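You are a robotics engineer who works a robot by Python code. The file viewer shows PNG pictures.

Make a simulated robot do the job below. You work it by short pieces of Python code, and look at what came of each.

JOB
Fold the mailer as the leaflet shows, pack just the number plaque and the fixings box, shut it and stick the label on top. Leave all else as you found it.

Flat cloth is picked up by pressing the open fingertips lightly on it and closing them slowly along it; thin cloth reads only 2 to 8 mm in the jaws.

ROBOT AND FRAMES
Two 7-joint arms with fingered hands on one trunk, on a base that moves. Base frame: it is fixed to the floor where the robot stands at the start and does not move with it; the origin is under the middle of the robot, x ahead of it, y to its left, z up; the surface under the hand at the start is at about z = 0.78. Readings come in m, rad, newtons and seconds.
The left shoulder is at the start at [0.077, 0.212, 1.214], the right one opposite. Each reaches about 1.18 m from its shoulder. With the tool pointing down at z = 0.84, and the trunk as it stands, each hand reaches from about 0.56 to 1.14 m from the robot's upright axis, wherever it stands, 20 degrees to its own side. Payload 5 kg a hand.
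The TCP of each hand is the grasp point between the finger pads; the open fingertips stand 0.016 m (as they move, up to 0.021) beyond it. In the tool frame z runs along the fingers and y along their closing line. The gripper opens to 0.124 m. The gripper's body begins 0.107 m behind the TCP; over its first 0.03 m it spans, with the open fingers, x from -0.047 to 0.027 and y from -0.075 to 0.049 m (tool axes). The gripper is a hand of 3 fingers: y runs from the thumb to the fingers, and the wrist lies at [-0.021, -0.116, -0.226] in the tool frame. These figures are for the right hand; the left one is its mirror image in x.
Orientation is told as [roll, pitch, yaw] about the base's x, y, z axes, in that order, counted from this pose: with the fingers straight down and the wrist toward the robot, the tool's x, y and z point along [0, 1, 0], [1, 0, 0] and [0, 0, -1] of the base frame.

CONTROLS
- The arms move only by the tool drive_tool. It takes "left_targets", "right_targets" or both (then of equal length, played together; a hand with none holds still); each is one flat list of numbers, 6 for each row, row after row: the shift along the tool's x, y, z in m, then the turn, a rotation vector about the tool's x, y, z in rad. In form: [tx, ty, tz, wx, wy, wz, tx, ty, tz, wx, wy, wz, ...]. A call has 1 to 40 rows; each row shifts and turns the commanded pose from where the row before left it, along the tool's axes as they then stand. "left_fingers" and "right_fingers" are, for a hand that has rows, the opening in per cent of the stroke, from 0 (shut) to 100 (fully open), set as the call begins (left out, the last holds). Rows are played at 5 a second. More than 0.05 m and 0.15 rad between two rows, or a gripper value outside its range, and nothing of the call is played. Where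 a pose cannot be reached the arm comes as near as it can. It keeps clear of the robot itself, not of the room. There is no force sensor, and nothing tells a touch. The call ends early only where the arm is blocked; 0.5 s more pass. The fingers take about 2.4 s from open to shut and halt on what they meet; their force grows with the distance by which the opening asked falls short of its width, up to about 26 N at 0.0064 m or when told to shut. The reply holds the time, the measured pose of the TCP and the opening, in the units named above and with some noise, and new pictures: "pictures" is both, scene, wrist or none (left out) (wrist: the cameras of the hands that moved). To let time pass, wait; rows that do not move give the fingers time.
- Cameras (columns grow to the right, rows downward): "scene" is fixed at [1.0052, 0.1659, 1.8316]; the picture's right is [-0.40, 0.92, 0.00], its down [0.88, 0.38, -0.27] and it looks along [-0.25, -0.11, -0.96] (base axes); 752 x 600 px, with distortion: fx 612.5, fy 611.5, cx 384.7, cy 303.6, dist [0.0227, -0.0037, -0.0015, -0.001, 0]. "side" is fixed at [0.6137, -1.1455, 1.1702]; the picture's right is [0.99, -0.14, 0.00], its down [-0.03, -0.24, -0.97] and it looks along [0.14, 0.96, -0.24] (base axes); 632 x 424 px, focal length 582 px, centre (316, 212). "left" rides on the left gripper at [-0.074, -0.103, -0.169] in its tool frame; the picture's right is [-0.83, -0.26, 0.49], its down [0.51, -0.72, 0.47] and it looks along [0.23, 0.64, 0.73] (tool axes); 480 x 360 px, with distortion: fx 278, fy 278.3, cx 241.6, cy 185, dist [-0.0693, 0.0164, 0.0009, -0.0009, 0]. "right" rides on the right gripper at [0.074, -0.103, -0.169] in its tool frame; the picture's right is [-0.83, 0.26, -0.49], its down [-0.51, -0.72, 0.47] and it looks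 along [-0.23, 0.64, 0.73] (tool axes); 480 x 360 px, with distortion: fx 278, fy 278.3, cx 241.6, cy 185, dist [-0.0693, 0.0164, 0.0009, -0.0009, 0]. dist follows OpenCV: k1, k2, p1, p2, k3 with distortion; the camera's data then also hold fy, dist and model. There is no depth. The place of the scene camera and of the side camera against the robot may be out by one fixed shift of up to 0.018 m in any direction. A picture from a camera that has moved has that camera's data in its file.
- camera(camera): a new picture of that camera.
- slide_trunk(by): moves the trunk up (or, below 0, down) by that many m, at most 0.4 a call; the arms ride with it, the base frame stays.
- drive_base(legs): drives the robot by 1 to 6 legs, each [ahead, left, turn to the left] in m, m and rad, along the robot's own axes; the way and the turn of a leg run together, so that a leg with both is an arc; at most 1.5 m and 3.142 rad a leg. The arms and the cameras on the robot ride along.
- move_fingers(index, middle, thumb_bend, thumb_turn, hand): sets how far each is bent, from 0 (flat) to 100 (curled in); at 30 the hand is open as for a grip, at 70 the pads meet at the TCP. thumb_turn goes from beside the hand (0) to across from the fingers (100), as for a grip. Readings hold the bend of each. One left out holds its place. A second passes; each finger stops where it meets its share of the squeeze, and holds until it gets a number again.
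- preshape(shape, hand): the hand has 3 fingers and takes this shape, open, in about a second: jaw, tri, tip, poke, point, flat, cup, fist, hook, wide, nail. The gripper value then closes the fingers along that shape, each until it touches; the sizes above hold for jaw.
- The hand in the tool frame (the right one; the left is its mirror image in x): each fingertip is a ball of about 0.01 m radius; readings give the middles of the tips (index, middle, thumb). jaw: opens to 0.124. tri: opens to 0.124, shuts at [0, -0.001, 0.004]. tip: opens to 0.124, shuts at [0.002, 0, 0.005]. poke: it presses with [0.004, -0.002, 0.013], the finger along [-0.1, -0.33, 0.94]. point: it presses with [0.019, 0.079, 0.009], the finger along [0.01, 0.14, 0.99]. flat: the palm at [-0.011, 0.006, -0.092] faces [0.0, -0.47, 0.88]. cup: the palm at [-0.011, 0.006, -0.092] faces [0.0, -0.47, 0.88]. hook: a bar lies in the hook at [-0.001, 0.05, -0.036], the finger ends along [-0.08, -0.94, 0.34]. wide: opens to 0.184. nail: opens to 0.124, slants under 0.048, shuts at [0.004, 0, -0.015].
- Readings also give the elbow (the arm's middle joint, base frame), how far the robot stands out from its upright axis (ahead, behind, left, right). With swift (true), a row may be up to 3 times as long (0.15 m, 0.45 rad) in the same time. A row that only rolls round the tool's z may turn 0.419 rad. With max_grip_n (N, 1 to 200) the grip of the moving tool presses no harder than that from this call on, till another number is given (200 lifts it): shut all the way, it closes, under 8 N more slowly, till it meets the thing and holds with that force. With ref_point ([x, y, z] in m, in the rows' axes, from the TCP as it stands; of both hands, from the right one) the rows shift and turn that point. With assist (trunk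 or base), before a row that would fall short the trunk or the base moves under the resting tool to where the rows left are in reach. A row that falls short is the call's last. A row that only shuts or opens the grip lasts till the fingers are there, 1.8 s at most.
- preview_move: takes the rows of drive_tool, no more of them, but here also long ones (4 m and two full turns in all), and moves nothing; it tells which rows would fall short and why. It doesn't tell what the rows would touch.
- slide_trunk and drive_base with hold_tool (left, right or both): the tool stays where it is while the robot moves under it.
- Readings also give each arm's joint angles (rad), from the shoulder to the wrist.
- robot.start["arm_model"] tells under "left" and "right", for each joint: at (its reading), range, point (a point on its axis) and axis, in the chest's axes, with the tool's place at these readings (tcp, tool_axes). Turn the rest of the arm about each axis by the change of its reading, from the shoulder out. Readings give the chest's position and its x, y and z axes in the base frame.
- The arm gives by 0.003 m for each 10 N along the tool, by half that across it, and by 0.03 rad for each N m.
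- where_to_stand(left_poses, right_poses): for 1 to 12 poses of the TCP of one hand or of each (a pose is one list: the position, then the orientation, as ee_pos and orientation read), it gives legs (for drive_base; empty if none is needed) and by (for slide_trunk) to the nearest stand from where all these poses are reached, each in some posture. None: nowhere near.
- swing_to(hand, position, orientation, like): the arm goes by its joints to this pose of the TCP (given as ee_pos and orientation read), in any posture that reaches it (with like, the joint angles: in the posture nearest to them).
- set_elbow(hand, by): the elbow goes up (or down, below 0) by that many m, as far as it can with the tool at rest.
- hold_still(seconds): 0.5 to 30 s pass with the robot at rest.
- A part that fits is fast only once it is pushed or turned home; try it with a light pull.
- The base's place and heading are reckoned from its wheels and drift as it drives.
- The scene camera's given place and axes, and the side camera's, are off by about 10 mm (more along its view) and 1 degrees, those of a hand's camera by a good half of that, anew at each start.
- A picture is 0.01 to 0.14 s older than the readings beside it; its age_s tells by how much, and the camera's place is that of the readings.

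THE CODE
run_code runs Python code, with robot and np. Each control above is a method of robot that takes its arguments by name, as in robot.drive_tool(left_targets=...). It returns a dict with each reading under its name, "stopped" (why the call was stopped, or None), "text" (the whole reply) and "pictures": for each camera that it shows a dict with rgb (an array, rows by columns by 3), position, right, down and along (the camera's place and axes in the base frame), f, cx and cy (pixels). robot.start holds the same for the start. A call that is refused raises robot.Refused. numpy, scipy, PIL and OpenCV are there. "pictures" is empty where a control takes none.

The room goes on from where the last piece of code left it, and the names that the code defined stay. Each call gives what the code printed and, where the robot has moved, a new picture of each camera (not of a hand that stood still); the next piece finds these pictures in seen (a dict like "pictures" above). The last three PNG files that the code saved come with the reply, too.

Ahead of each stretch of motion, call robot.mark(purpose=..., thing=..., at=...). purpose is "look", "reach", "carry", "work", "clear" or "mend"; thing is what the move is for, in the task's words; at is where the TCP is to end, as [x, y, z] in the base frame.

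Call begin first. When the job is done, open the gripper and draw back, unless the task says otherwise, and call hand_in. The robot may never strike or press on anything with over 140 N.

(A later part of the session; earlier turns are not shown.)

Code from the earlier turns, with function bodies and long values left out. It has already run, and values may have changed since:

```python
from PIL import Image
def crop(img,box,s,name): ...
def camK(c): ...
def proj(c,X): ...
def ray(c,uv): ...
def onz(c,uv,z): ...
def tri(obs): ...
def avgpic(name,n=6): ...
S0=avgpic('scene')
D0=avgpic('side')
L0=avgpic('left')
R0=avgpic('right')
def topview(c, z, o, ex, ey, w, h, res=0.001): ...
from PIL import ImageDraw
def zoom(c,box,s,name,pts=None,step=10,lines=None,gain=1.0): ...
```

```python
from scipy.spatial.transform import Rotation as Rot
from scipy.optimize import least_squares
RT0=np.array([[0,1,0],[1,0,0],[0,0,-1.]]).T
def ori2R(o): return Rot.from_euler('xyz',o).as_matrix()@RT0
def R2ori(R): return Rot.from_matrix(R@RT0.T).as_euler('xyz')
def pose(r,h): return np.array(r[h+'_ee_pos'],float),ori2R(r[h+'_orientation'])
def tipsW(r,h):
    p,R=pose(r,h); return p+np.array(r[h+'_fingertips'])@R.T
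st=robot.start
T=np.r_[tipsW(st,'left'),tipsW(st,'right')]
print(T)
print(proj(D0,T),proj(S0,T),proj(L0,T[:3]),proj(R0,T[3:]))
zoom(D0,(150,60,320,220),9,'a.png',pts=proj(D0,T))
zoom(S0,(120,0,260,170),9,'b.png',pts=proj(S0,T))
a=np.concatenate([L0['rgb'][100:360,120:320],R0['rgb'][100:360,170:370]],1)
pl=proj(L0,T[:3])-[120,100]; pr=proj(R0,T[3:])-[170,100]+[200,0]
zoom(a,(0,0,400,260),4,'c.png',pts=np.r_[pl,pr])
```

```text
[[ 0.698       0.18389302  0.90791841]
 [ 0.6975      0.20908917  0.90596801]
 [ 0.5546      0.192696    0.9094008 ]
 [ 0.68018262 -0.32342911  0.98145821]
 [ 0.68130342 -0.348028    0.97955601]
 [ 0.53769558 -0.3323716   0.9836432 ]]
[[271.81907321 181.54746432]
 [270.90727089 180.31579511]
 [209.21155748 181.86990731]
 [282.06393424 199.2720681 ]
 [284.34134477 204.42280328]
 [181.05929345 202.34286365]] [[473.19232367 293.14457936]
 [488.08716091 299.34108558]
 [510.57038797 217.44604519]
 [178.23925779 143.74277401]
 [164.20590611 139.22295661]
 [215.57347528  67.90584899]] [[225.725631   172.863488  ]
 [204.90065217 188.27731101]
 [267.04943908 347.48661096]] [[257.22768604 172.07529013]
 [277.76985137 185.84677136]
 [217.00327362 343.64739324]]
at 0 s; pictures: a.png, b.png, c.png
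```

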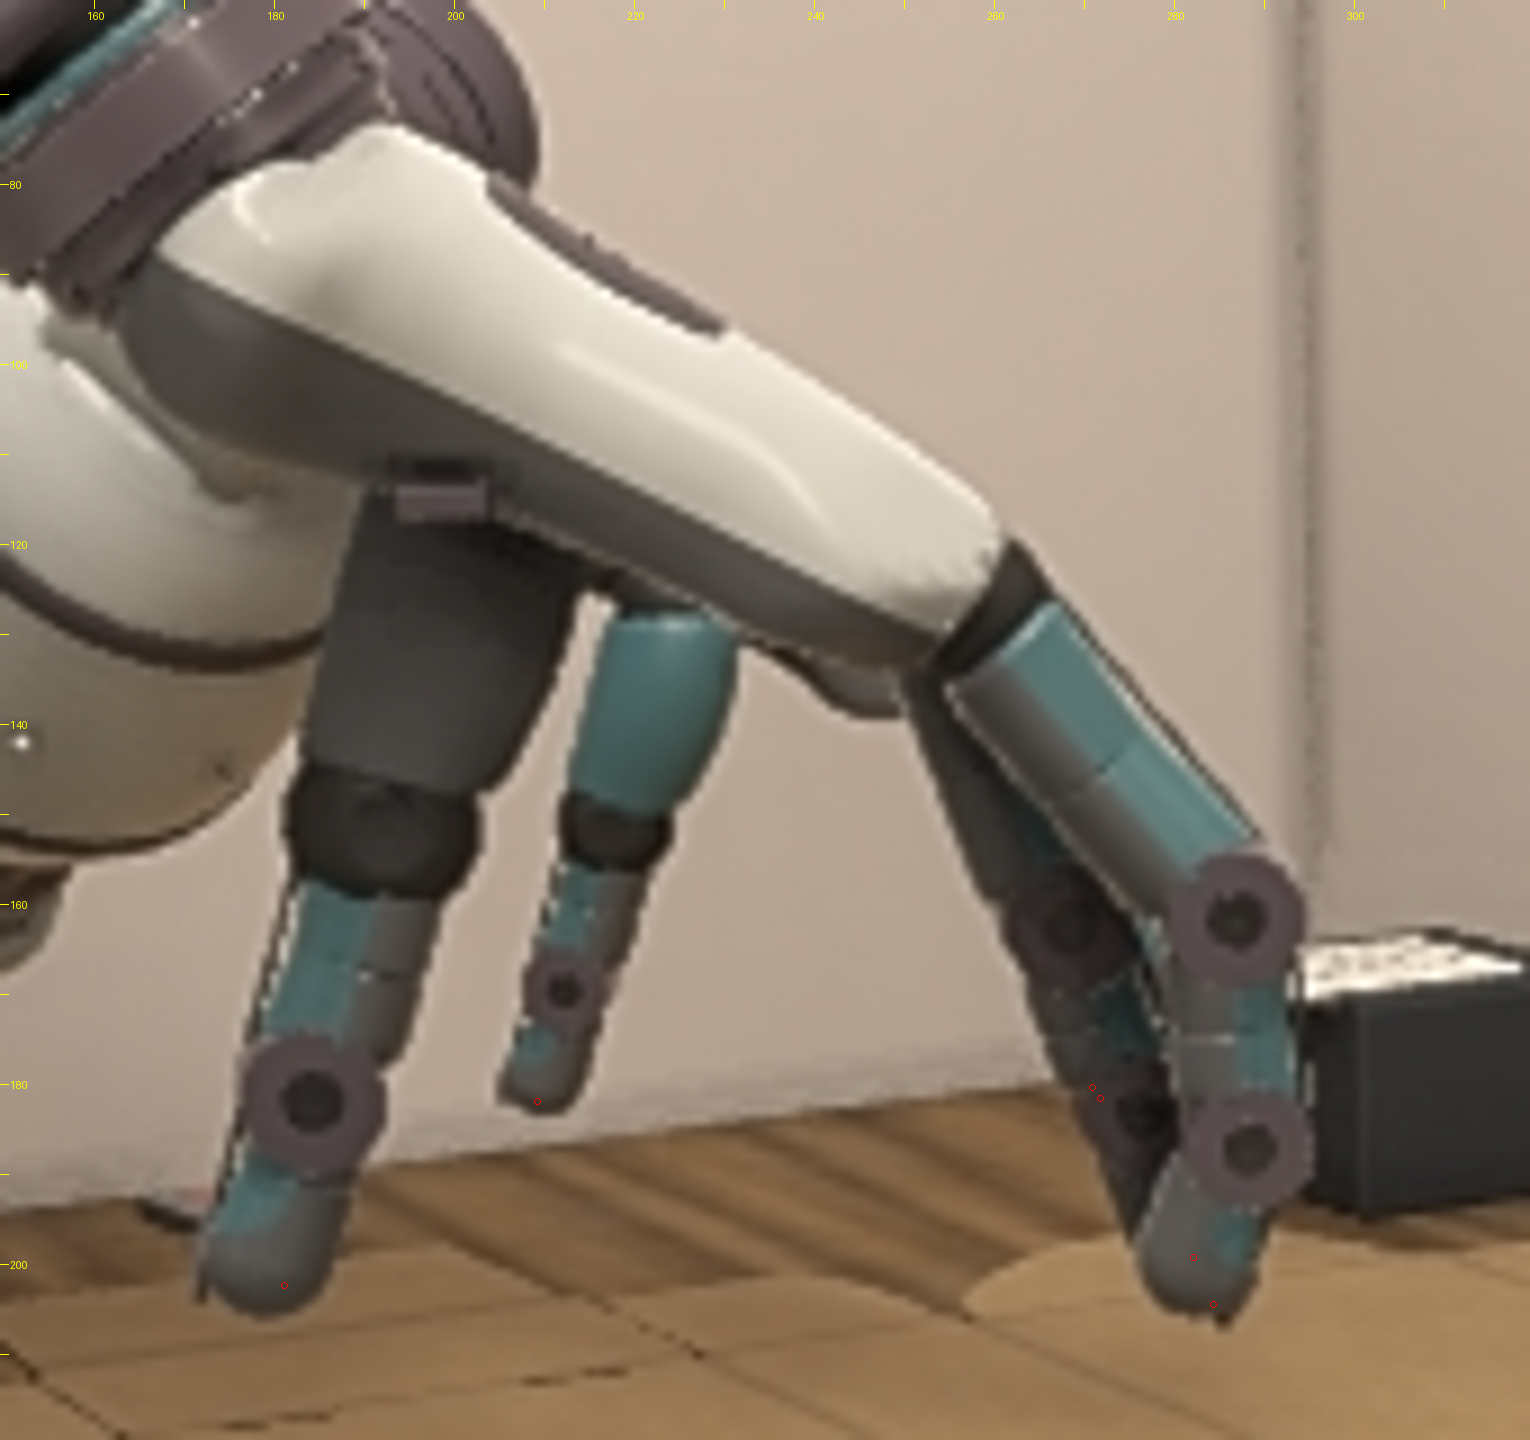

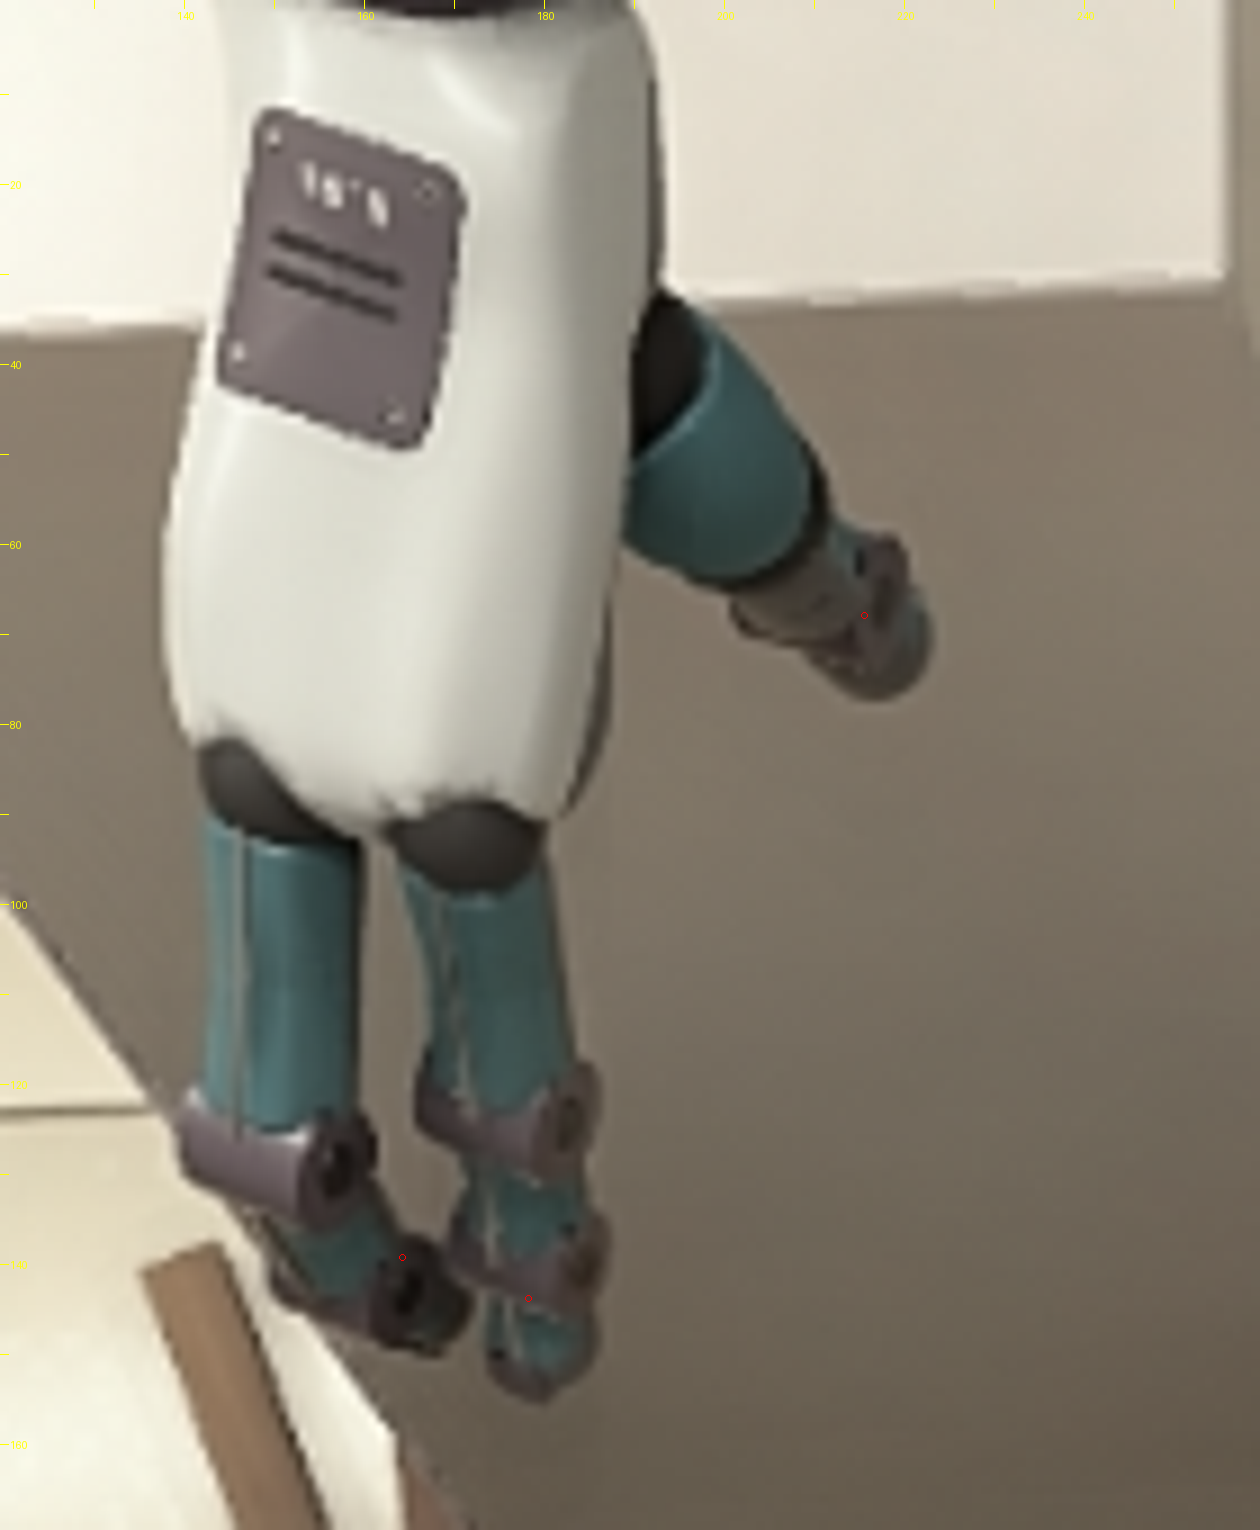

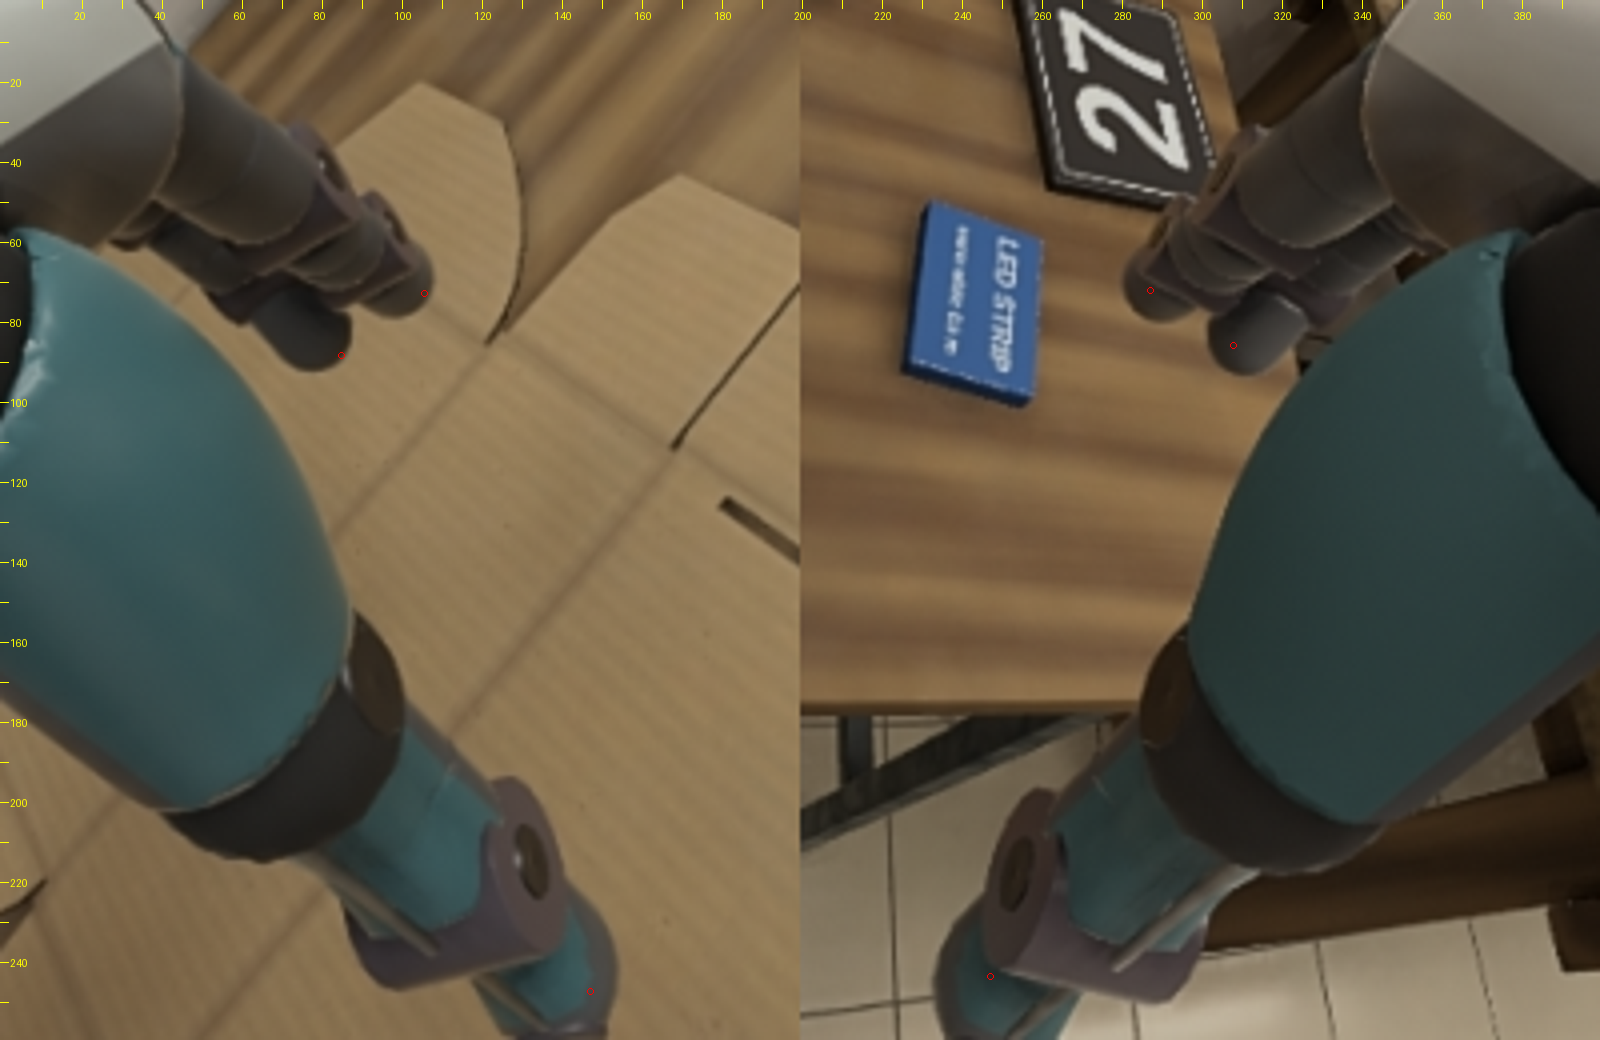

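```python
def Z(o,s): return lambda X,Y:(o[0]+X/s-0.5,o[1]+Y/s-0.5)
OBS=[]  # (camname, camdict, pointname, uv, sigma)
KNOWN={}
def add(cn,c,z,d,sig=0.5):
    for k,v in d.items(): OBS.append((cn,{a:b for a,b in c.items() if a!='rgb'},k,np.array(z(*v)),sig))
add('scene',S0,Z((340,160),7),dict(bFR=(783,397),bBR=(838,1048),sRF0=(807,483),sRF1=(818,612),sRB0=(836,819),sRB1=(847,953),iRF=(86,461),iRB=(110,1056),eRF=(462,178),eRB=(535,1330),lBR=(902,1392)))
add('scene',S0,Z((552,160),7),dict(bFL=(297,347),bBL=(396,995),sLF0=(296,434),sLF1=(317,563),sLB0=(347,767),sLB1=(368,903),iLF=(1008,337),iLB=(1127,930),eLB=(770,1243),lBL=(414,1340)))
add('scene',S0,Z((410,330),5),dict(wR1=(96,549),wR0=(82,367),wL1=(1303,488),wL0=(1273,308),lFR=(338,644),lFL=(1081,609)))
add('scene',S0,Z((60,170),5),dict(tabR=(146,87),st0=(567,357),st1=(717,372),st2=(675,592),st3=(521,575),dr0=(1071,552),dr1=(1381,557),dr2=(1379,670),dr3=(1063,665),fx0=(971,776),fx1=(1067,881),fx2=(880,1049),fx3=(783,942),pl0=(163,716),pl1=(478,688),pl2=(482,1107),pl3=(152,1143),lfL=(1502,1176),lfR=(247,1241)))
add('side',D0,Z((90,180),9),dict(bFR=(1030,595),bFL=(660,355),bBL=(1240,273),sRF0=(1116,572),sRF1=(1249,547),sLF0=(765,348),sLF1=(873,336),sLB0=(1063,303),sLB1=(1168,291),iRF=(1393,800),iLF=(499,231),iLB=(985,165),eRF=(885,736)))
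add('side',D0,Z((230,155),8),dict(sRB0=(171,653),sRB1=(286,634),bBR=(362,626),lBR=(608,576),eRB=(709,654),wR1=(1104,567),wR0=(958,592),lFR=(1035,495),dr1=(574,822),dr2=(716,793),dr3=(947,925),dr0=(795,957),fx1=(1203,859),fx2=(1560,889),fx3=(1537,968),fx0=(1165,936),lfL=(1175,675)))
add('side',D0,Z((290,230),5),dict(st1=(227,392),st2=(458,347),st3=(547,411),st0=(306,460),pl1=(670,403),pl2=(975,298),pl3=(1256,400),pl0=(947,530),tabR=(309,888),lfR=(1240,355)))
add('left',L0,Z((200,0),5),dict(bBR=(442,1061),bFR=(1184,1586),sRB1=(504,1127),sRB0=(622,1213),sRF1=(851,1376),sRF0=(1029,1504),iRB=(903,518),iRF=(1384,648),eRB=(451,717),lBR=(208,931),wR1=(126,602),wR0=(231,651),dr2=(1016,398),dr1=(1184,440),dr3=(1277,99),fx1=(986,93),fx0=(1184,21),lfL=(437,398)),0.6)
add('right',R0,Z((0,0),5),dict(dr2=(219,460),dr3=(610,572),dr0=(587,675),dr1=(171,562),fx1=(629,411),fx2=(815,364),fx3=(896,459),fx0=(712,517),st2=(1013,749),st3=(1155,800),st0=(1140,992),st1=(985,951),pl2=(1120,456),pl3=(1322,510),pl1=(1167,728),lfL=(224,95),lfR=(1250,445),iRB=(91,427)),0.6)
for i,n in enumerate(['Li','Lm','Lt','Ri','Rm','Rt']): KNOWN[n+'0']=T[i]
add('side',D0,Z((150,60),9),dict(Rt0=(268,1252),Lt0=(543,1077),Rm0=(1196,1260)),0.8)
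add('scene',S0,Z((120,0),9),dict(Rt0=(875,640),Ri0=(540,1340)),1.0)
add('scene',S0,Z((340,160),7),dict(Li0=(985,945)),1.0)
add('left',L0,Z((120,100),4),dict(Li0=(392,276),Lm0=(310,330),Lt0=(550,968)),1.5)
add('right',R0,Z((-30,100),4),dict(Ri0=(1163,281),Rm0=(1248,333),Rt0=(1003,982)),1.5)
CN=['scene','side','left','right']
CAL={n:np.zeros(6) for n in CN}
def corr(c,d):
    K,dd,R,p=camK(c)
    R2=Rot.from_rotvec(d[3:]).as_matrix()@R
    c2=dict(c); c2['position']=p+d[:3]@R; c2['right'],c2['down'],c2['along']=R2
    return c2
def cal(n,c): return corr(c,CAL[n])
def fproj(c,X):
    K,d,R,p=camK(c)
    Y=(np.atleast_2d(np.array(X,float))-p)@R.T
    x=Y[:,0]/Y[:,2];y=Y[:,1]/Y[:,2];r2=x*x+y*y
    k=1+d[0]*r2+d[1]*r2*r2+d[4]*r2**3
    return np.c_[K[0,0]*(x*k+2*d[2]*x*y+d[3]*(r2+2*x*x))+K[0,2],K[1,1]*(y*k+d[2]*(r2+2*y*y)+2*d[3]*x*y)+K[1,2]]
PT={}
FLAT=['bFR','bBR','bFL','bBL','sRF0','sRF1','sRB0','sRB1','sLF0','sLF1','sLB0','sLB1']
def BA(zprior=(0.782,0.005),verbose=True):
    global PT,ZB
    names=sorted({o[2] for o in OBS if o[2] not in KNOWN})
    names=[n for n in names if sum(o[2]==n for o in OBS)>1]
    X0=[PT[n] if n in PT else tri([(cal(o[0],o[1]),o[3]) for o in OBS if o[2]==n])[0] for n in names]
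    idx={n:i for i,n in enumerate(names)}
    groups={}
    for o in OBS:
        if o[2] in idx or o[2] in KNOWN: groups.setdefault((o[0],tuple(np.round(o[1]['position'],4))),[]).append(o)
    def res(x):
        C=x[:24].reshape(4,6);zb=x[24];X=x[25:].reshape(-1,3);r=[]
        for (cn,_),os in groups.items():
            c=corr(os[0][1],C[CN.index(cn)])
            P_=np.array([KNOWN[o[2]] if o[2] in KNOWN else X[idx[o[2]]] for o in os])
            r.append(((fproj(c,P_)-np.array([o[3] for o in os]))/np.array([o[4] for o in os])[:,None]).ravel())
        r.append((C[:2,:3]/0.014).ravel());r.append((C[:2,3:]/0.015).ravel());r.append((C[2:,:3]/0.004).ravel());r.append((C[2:,3:]/0.01).ravel())
        r.append(np.array([(X[idx[n],2]-zb)/0.0004 for n in FLAT]))
        r.append(np.array([(X[idx['tabR'],2]-zb+0.002)/0.001,(zb-zprior[0])/zprior[1]]))
        for g in ['st','dr','fx','pl']:
            z=np.array([X[idx[g+str(i)],2] for i in range(4)]); r.append((z-z.mean())/0.0003)
        return np.concatenate(r)
    x0=np.r_[np.array([CAL[n] for n in CN]).ravel(),0.782,np.ravel(X0)]
    s=least_squares(res,x0,loss='soft_l1',f_scale=1.5,x_scale=0.01)
    for i,n in enumerate(CN): CAL[n]=s.x[6*i:6*i+6]
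    ZB=s.x[24]
    PT={n:s.x[25+3*i:28+3*i] for i,n in enumerate(names)}
    if verbose:
        print('rms',np.sqrt(np.mean(s.fun**2)),'zb',ZB)
        for n in CN: print(n,np.round(CAL[n],4))
        for o in OBS:
            X=KNOWN.get(o[2],PT.get(o[2]))
            if X is None: continue
            e=fproj(cal(o[0],o[1]),X)[0]-o[3]
            if np.linalg.norm(e)>2*o[4]: print('  out',o[0],o[2],np.round(e,1))
np.set_printoptions(precision=4,suppress=True,linewidth=160)
BA()
ev=(PT['bFL']+PT['bBL']-PT['bFR']-PT['bBR']);ev[2]=0;ev/=np.linalg.norm(ev)
eu=np.array([ev[1],-ev[0],0]); C0=(PT['bFL']+PT['bBL']+PT['bFR']+PT['bBR'])/4
print('centre',C0,'az',np.degrees(np.arctan2(eu[1],eu[0])))
for n,X in PT.items(): print(n,X,np.round(np.array([(X-C0)@eu,(X-C0)@ev,X[2]-ZB])*1000,1))
```

```text
rms 3.9101379973861925 zb 0.7819266382728671
scene [-0.0097 -0.0072  0.0107  0.0042  0.001  -0.0194]
side [ 0.0092  0.0021  0.0044  0.0054  0.0088 -0.0069]
left [ 0.0053  0.0035 -0.0003  0.0038 -0.0075 -0.0041]
right [-0.0013  0.0012  0.0023  0.0002  0.0034 -0.0035]
  out scene iRF [ 0.1 25.1]
  out side iRF [22.9 -3.7]
  out side wR0 [-1.1  0.4]
  out left iRF [3.3 1.1]
centre [0.5623 0.2435 0.7819] az 25.41367855475501
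bBL [0.586  0.3996 0.7819] [ 88.5 130.8  -0. ]
bBR [0.6983 0.1631 0.7819] [  88.4 -131.    -0.1]
bFL [0.4262 0.3238 0.782 ] [-88.5 130.9   0.1]
bFR [0.5386 0.0875 0.7819] [ -88.4 -130.7   -0. ]
dr0 [ 0.7759 -0.1584  0.7933] [  20.5 -454.7   11.4]
dr1 [ 0.7362 -0.0567  0.7934] [  28.3 -345.9   11.5]
dr2 [ 0.7744 -0.0411  0.7934] [  69.4 -348.2   11.4]
dr3 [ 0.8144 -0.1432  0.7934] [  61.8 -457.5   11.5]
eRB [0.7944 0.1189 0.7815] [ 156.2 -212.2   -0.4]
eRF [ 0.5127 -0.0137  0.7824] [-155.1 -211.1    0.5]
fx0 [ 0.8624 -0.1549  0.7924] [ 100.1 -488.6   10.4]
fx1 [ 0.8834 -0.1088  0.7925] [ 138.8 -456.1   10.6]
fx2 [ 0.9603 -0.1427  0.7925] [ 193.8 -519.7   10.6]
fx3 [ 0.9398 -0.1893  0.7924] [ 155.3 -552.9   10.5]
iLB [0.5006 0.5633 0.7812] [ 81.5 315.3  -0.8]
iLF [0.3554 0.4934 0.7821] [-79.6 314.5   0.1]
iRB [ 0.7699 -0.0054  0.7821] [  80.7 -313.9    0.1]
iRF [ 0.6691 -0.055   0.7809] [ -31.7 -315.5   -1. ]
lBR [0.7747 0.2084 0.7806] [ 176.9 -122.9   -1.4]
lFR [0.9246 0.2803 0.7799] [ 343.1 -122.3   -2. ]
lfL [0.9185 0.0675 0.7844] [ 246.2 -311.9    2.5]
lfR [ 1.098  -0.3106  0.7852] [ 246.1 -730.4    3.3]
pl0 [ 0.9497 -0.4246  0.7891] [  63.2 -769.7    7.2]
pl1 [ 0.899  -0.3288  0.7891] [  58.5 -661.4    7.2]
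pl2 [ 1.0285 -0.2592  0.789 ] [ 205.4 -654.2    7.1]
pl3 [ 1.0807 -0.3539  0.7892] [ 211.9 -762.1    7.2]
sLB0 [0.5336 0.3704 0.782 ] [ 28.5 126.9   0.1]
sLB1 [0.5653 0.3859 0.7818] [ 63.9 127.3  -0.1]
sLF0 [0.4514 0.3311 0.7821] [-62.5 126.6   0.1]
sLF1 [0.4824 0.3466 0.7818] [-27.9 127.4  -0.1]
sRB0 [0.6423 0.1416 0.782 ] [  28.5 -126.4    0.1]
sRB1 [0.6746 0.1566 0.7819] [  64.2 -126.8   -0. ]
sRF0 [0.5591 0.1019 0.782 ] [ -63.6 -126.6    0. ]
sRF1 [0.5916 0.1173 0.782 ] [ -27.7 -126.6    0.1]
st0 [ 0.7783 -0.3562  0.7917] [ -62.3 -634.4    9.8]
st1 [ 0.7627 -0.3042  0.7917] [ -54.  -580.7    9.8]
st2 [ 0.8426 -0.2808  0.7917] [  28.2 -593.9    9.8]
st3 [ 0.8577 -0.3339  0.7917] [  19.1 -648.3    9.8]
tabR [ 0.74   -0.5562  0.7793] [-182.7 -798.6   -2.6]
wR0 [0.8735 0.1685 0.7809] [ 248.9 -201.4   -1. ]
wR1 [0.927  0.195  0.7801] [ 308.7 -200.4   -1.9]
at 0 s; pictures: none, as the robot has not moved
```

```python
OBS=[o for o in OBS if not (o[0]=='left' and o[2]=='iRF')]
FLAT+=['iLB','iLF','iRB','iRF','lBR','lFR','wR1','eRB','eRF']
PT={}
BA()
ev=(PT['bFL']+PT['bBL']-PT['bFR']-PT['bBR']);ev[2]=0;ev/=np.linalg.norm(ev)
eu=np.array([ev[1],-ev[0],0]); C0=(PT['bFL']+PT['bBL']+PT['bFR']+PT['bBR'])/4
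print('centre',C0,'az',np.degrees(np.arctan2(eu[1],eu[0])))
for n,X in PT.items(): print(n,X,np.round(np.array([(X-C0)@eu,(X-C0)@ev,X[2]-ZB])*1000,1))
def ortho(c,z,name,u0=-0.25,u1=0.5,v0=-0.45,v1=0.45,res=0.0005,pts=None,C=None,EU=None):
    C=C0 if C is None else C; EU=eu if EU is None else EU; EV=np.array([-EU[1],EU[0],0])
    w=int((v1-v0)/res);h=int((u1-u0)/res)
    a=topview(c,z,C+u1*EU+v1*EV,-EV,-EU,w,h,res)
    im=Image.fromarray(a);d=ImageDraw.Draw(im)
    for v in np.arange(np.ceil(v0/0.05)*0.05,v1,0.05):
        X=(v1-v)/res; d.text((X-10,2),'%d'%round(v*1000),fill=(255,255,0))
        for u in np.arange(np.ceil(u0/0.05)*0.05,u1,0.05):
            Y=(u1-u)/res; d.line([X-3,Y,X+3,Y],fill=(0,255,255)); d.line([X,Y-3,X,Y+3],fill=(0,255,255))
    for u in np.arange(np.ceil(u0/0.05)*0.05,u1,0.05): d.text((2,(u1-u)/res-5),'%d'%round(u*1000),fill=(255,255,0))
    im.save(name)
ortho(cal('scene',S0),ZB,'a.png')
Image.fromarray(S0['rgb']).resize((1504,1200),Image.BICUBIC).save('b.png')
Image.fromarray(D0['rgb']).resize((1580,1060),Image.BICUBIC).save('c.png')
```

```text
rms 0.47611870880521817 zb 0.7825803347653398
scene [-0.0076 -0.0061  0.0109  0.0032  0.0028 -0.0189]
side [ 0.0087  0.0035  0.005   0.0034  0.0085 -0.004 ]
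left [ 0.006   0.0038 -0.0004  0.0015 -0.0041 -0.0031]
right [-0.0011  0.0017  0.0022 -0.0023  0.0038 -0.0043]
  out side wR0 [-1.1  0.4]
centre [0.5626 0.2434 0.7826] az 25.4867626766803
bBL [0.5862 0.3993 0.7826] [ 88.4 130.6   0. ]
bBR [0.6985 0.1632 0.7826] [  88.2 -130.9   -0. ]
bFL [0.4265 0.3234 0.7826] [-88.4 130.8   0.1]
bFR [0.5391 0.0876 0.7825] [ -88.2 -130.5   -0. ]
dr0 [ 0.7761 -0.158   0.7941] [  20.  -454.2   11.5]
dr1 [ 0.7365 -0.0563  0.7942] [  28.1 -345.4   11.6]
dr2 [ 0.7747 -0.0407  0.7942] [  69.2 -347.7   11.6]
dr3 [ 0.8148 -0.1426  0.7942] [  61.5 -456.9   11.6]
eRB [0.7946 0.1192 0.7826] [ 156.  -211.9    0. ]
eRF [ 0.513  -0.0137  0.7826] [-155.4 -210.7    0. ]
fx0 [ 0.8626 -0.1542  0.7934] [  99.8 -488.    10.8]
fx1 [ 0.8836 -0.1082  0.7935] [ 138.5 -455.5   11. ]
fx2 [ 0.9604 -0.1421  0.7936] [ 193.3 -519.1   11. ]
fx3 [ 0.94   -0.1887  0.7935] [ 154.8 -552.4   10.9]
iLB [0.501  0.5622 0.7826] [ 81.6 314.3  -0. ]
iLF [0.3557 0.4927 0.7826] [-79.4 314.   -0. ]
iRB [ 0.7702 -0.0049  0.7827] [  80.6 -313.5    0.1]
iRF [ 0.6247 -0.0739  0.7826] [ -80.5 -313.2    0.1]
lBR [0.7747 0.2084 0.7825] [ 176.4 -122.8   -0.1]
lFR [0.9245 0.2801 0.7825] [ 342.5 -122.6   -0.1]
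lfL [0.9185 0.0679 0.7859] [ 245.8 -311.5    3.3]
lfR [ 1.0982 -0.3097  0.7866] [ 245.5 -729.8    4. ]
pl0 [ 0.9499 -0.4241  0.7901] [  62.4 -769.2    7.6]
pl1 [ 0.8992 -0.3283  0.7901] [  57.9 -660.9    7.5]
pl2 [ 1.0287 -0.2585  0.7901] [ 204.8 -653.6    7.5]
pl3 [ 1.0809 -0.353   0.7902] [ 211.3 -761.4    7.6]
sLB0 [0.5338 0.37   0.7827] [ 28.5 126.7   0.1]
sLB1 [0.5655 0.3856 0.7825] [ 63.8 127.1  -0.1]
sLF0 [0.4517 0.3307 0.7827] [-62.5 126.5   0.1]
sLF1 [0.4826 0.3462 0.7825] [-27.9 127.2  -0.1]
sRB0 [0.6426 0.1416 0.7827] [  28.5 -126.3    0.1]
sRB1 [0.6749 0.1566 0.7826] [  64.1 -126.6    0. ]
sRF0 [0.5596 0.1019 0.7826] [ -63.6 -126.4    0. ]
sRF1 [0.592  0.1174 0.7827] [ -27.7 -126.4    0.1]
st0 [ 0.7785 -0.3559  0.7923] [ -62.9 -633.9    9.7]
st1 [ 0.7629 -0.3038  0.7923] [ -54.6 -580.2    9.7]
st2 [ 0.8429 -0.2803  0.7924] [  27.6 -593.4    9.8]
st3 [ 0.858  -0.3334  0.7924] [  18.5 -647.8    9.8]
tabR [ 0.7403 -0.5563  0.7798] [-183.7 -798.4   -2.8]
wR0 [0.8735 0.1687 0.7824] [ 248.5 -201.2   -0.1]
wR1 [0.9269 0.1952 0.7825] [ 308.1 -200.3   -0.1]
at 0 s; pictures: a.png, b.png, c.png
```

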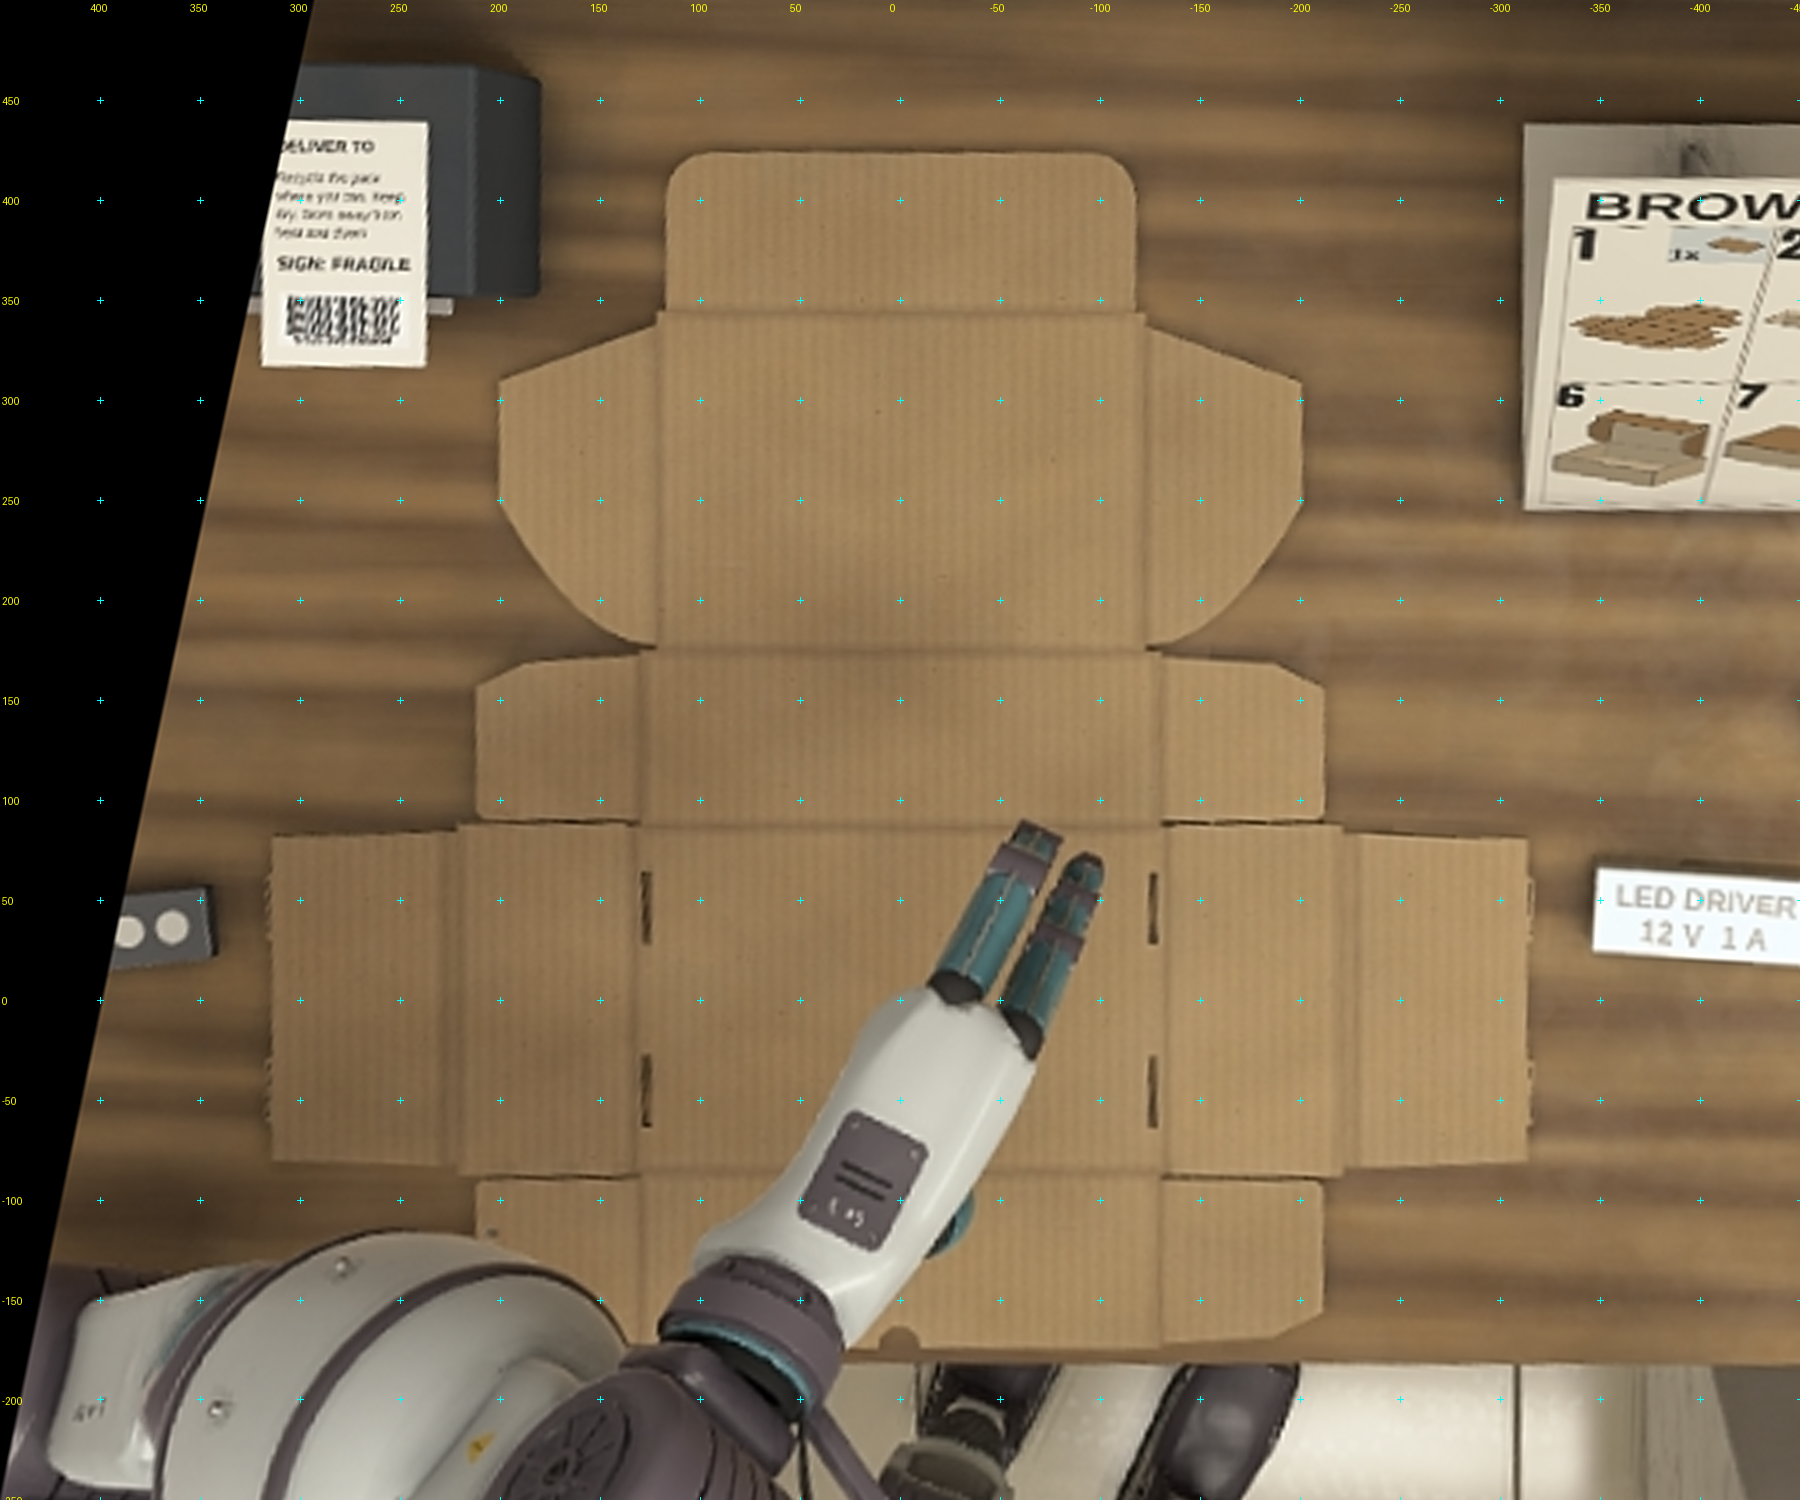

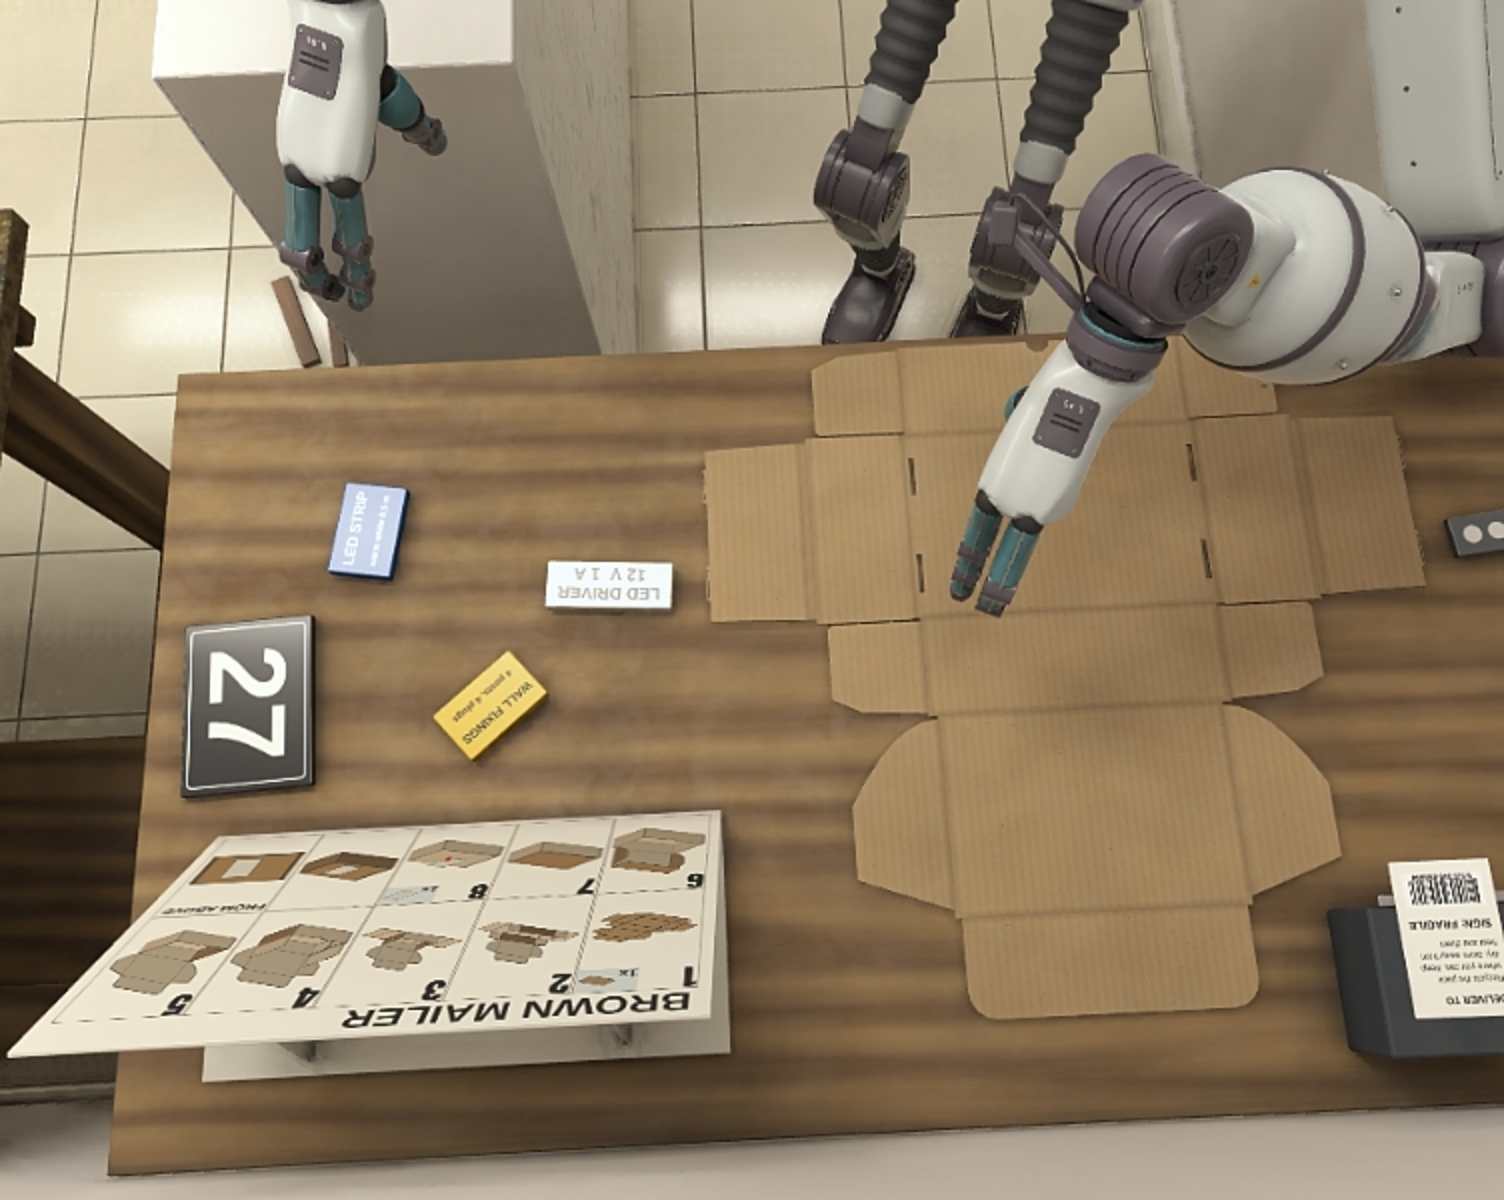

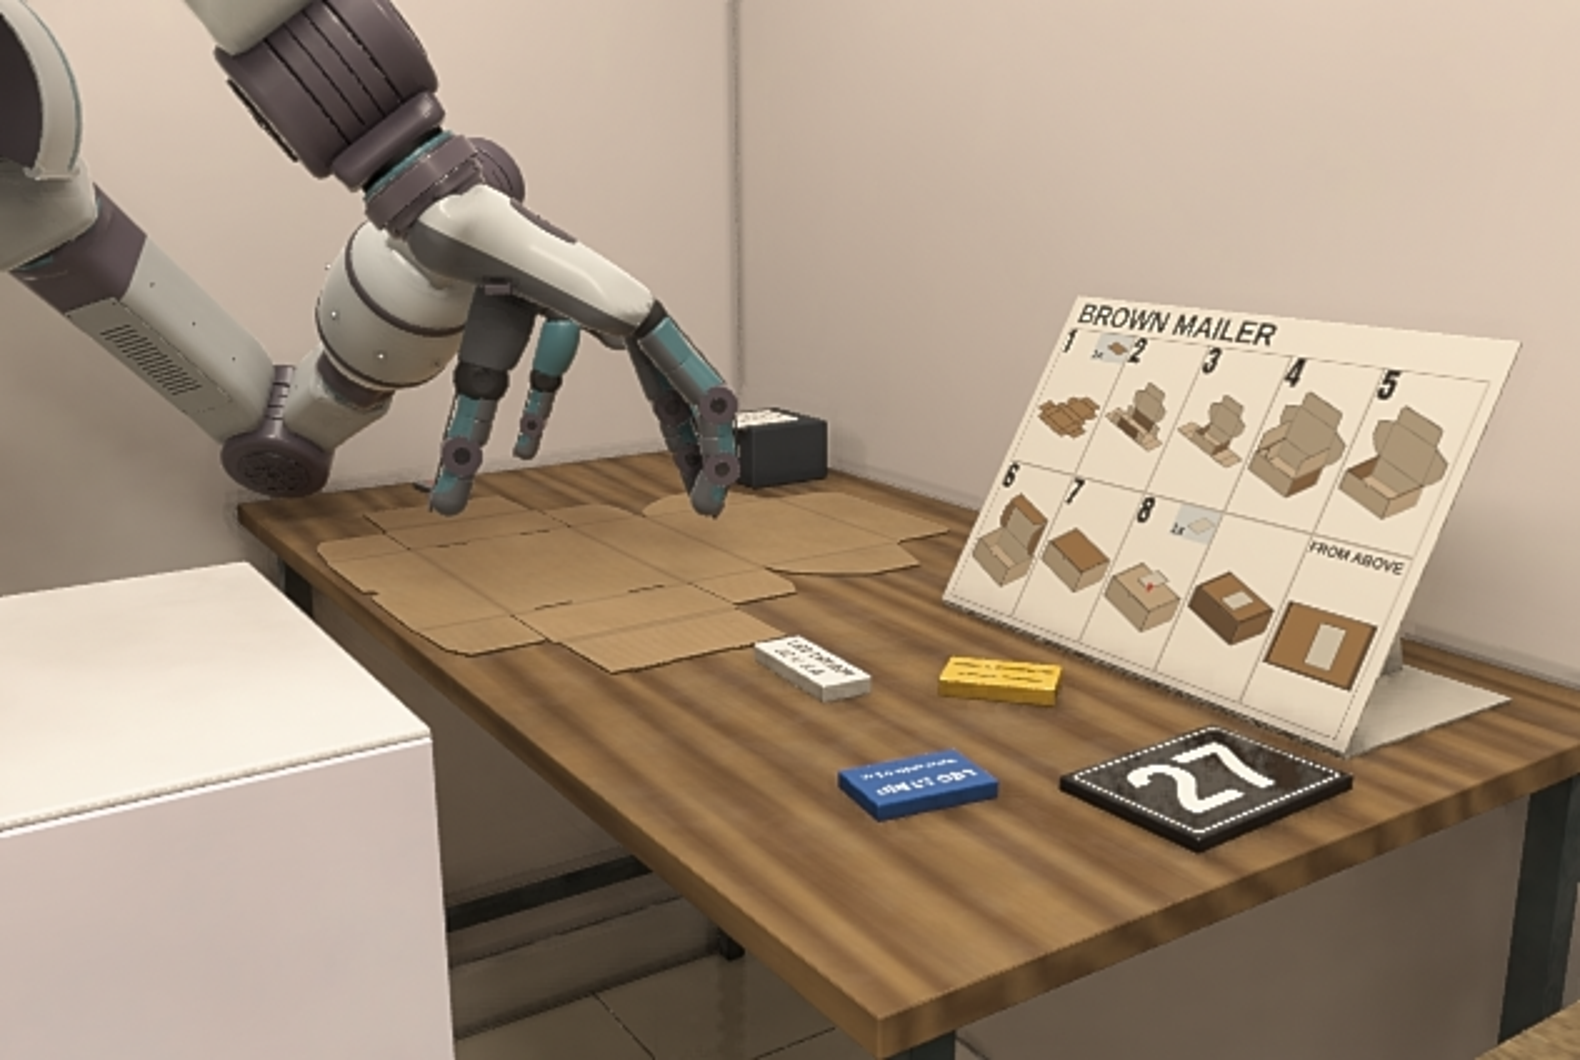

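```python
def toB(X): X=np.array(X,float); return np.stack([(X-C0)@eu,(X-C0)@ev,X[...,2]-ZB],-1)
def toW(b): b=np.array(b,float); return C0+b[...,0:1]*eu+b[...,1:2]*ev+b[...,2:3]*np.array([0,0,1.])
Sc=cal('scene',S0);Dc=cal('side',D0)
for n,a,b in [('cabNearRight',(153/2,78/2),(431/2.5,738/2.5)),('cabNearLeft',(513/2,62/2),(247/2.5,562/2.5))]:
    X,e=tri([(Sc,a),(Dc,b)]);print(n,X,toB(X),e)
print('left wall base',toB(onz(Sc,[(1140/2,2),(1172/2,170/2)],0.0)))
print('floor seen',toB(onz(Sc,[(330,0),(560,0)],0.0)))
print('table left front',toB(onz(Dc,[(94.7,201.4)],0.78)),'table back',toB(onz(Sc,[(54,587),(740,553)],0.78)))
print('robot',toB([0,0,0]))
X,e=tri([(Sc,(340+1105/3,150+1077/3)),(Dc,(230+714/8-.5,155+101/8-.5))]);print('label far right',X,toB(X),e)
print('label',toB(onz(Sc,[(340+1063/3-.5,150+845/3-.5),(340+1212/3-.5,150+838/3-.5)],X[2])))
print('leaflet top',[toB(tri([(Sc,a),(Dc,b)])[0]) for a,b in [((711/2,1018/2),(1078/2.5,296/2.5)),((8/2,1056/2),(1522/2.5,342/2.5))]])
r=robot.preview_move(left_targets=[0,0,-0.05,0,0,0])
print(r)
print(robot.where_to_stand(left_poses=[[0.56,0.24,0.8,0,0,-0.5]],right_poses=[[0.45,0.1,0.8,0,0,1.2]]))
print([m for m in dir(robot) if not m.startswith('_')])
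```

```text
cabNearRight [ 0.5526 -0.5951  0.9456] [-0.3698 -0.7526  0.163 ] [0.00013254071030288387, 0.00013254071030294285]
cabNearLeft [ 0.4243 -0.3237  0.948 ] [-0.3689 -0.4523  0.1654] [0.00030240600077863173, 0.0003024060007785846]
left wall base [[-1.2122  0.4542 -0.7826]
 [-0.8764  0.4658 -0.7826]]
floor seen [[-1.2714 -0.3919 -0.7826]
 [-1.2228  0.4202 -0.7826]]
table left front [[-0.1831  0.4526 -0.0026]] table back [[ 0.5015 -0.7986 -0.0026]
 [ 0.5069  0.2754 -0.0026]]
robot [-0.6126  0.0224 -0.7826]
label far right [0.8658 0.6137 0.8541] [0.433  0.2038 0.0715] [0.000992853015694381, 0.0009928530156945265]
label [[0.3201 0.2031 0.0715]
 [0.3203 0.2791 0.0715]]
leaflet top [array([ 0.3978, -0.3107,  0.2604]), array([ 0.3966, -0.7298,  0.2608])]
{'stopped': None, 'text': 'every row is in reach\nleft fingertips at the last pose, as now bent (base frame): [[0.698, 0.185, 0.957], [0.698, 0.21, 0.956], [0.555, 0.194, 0.959]]', 'every row is in reach': '', 'left fingertips at the last pose, as now bent (base frame)': [[0.698, 0.185, 0.957], [0.698, 0.21, 0.956], [0.555, 0.194, 0.959]], 'pictures': {}}
{'stopped': None, 'text': 'legs: []\nby: 0.0', 'legs': [], 'by': 0.0, 'pictures': {}}
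['Refused', 'start']
at 0 s; pictures: scene, side
```

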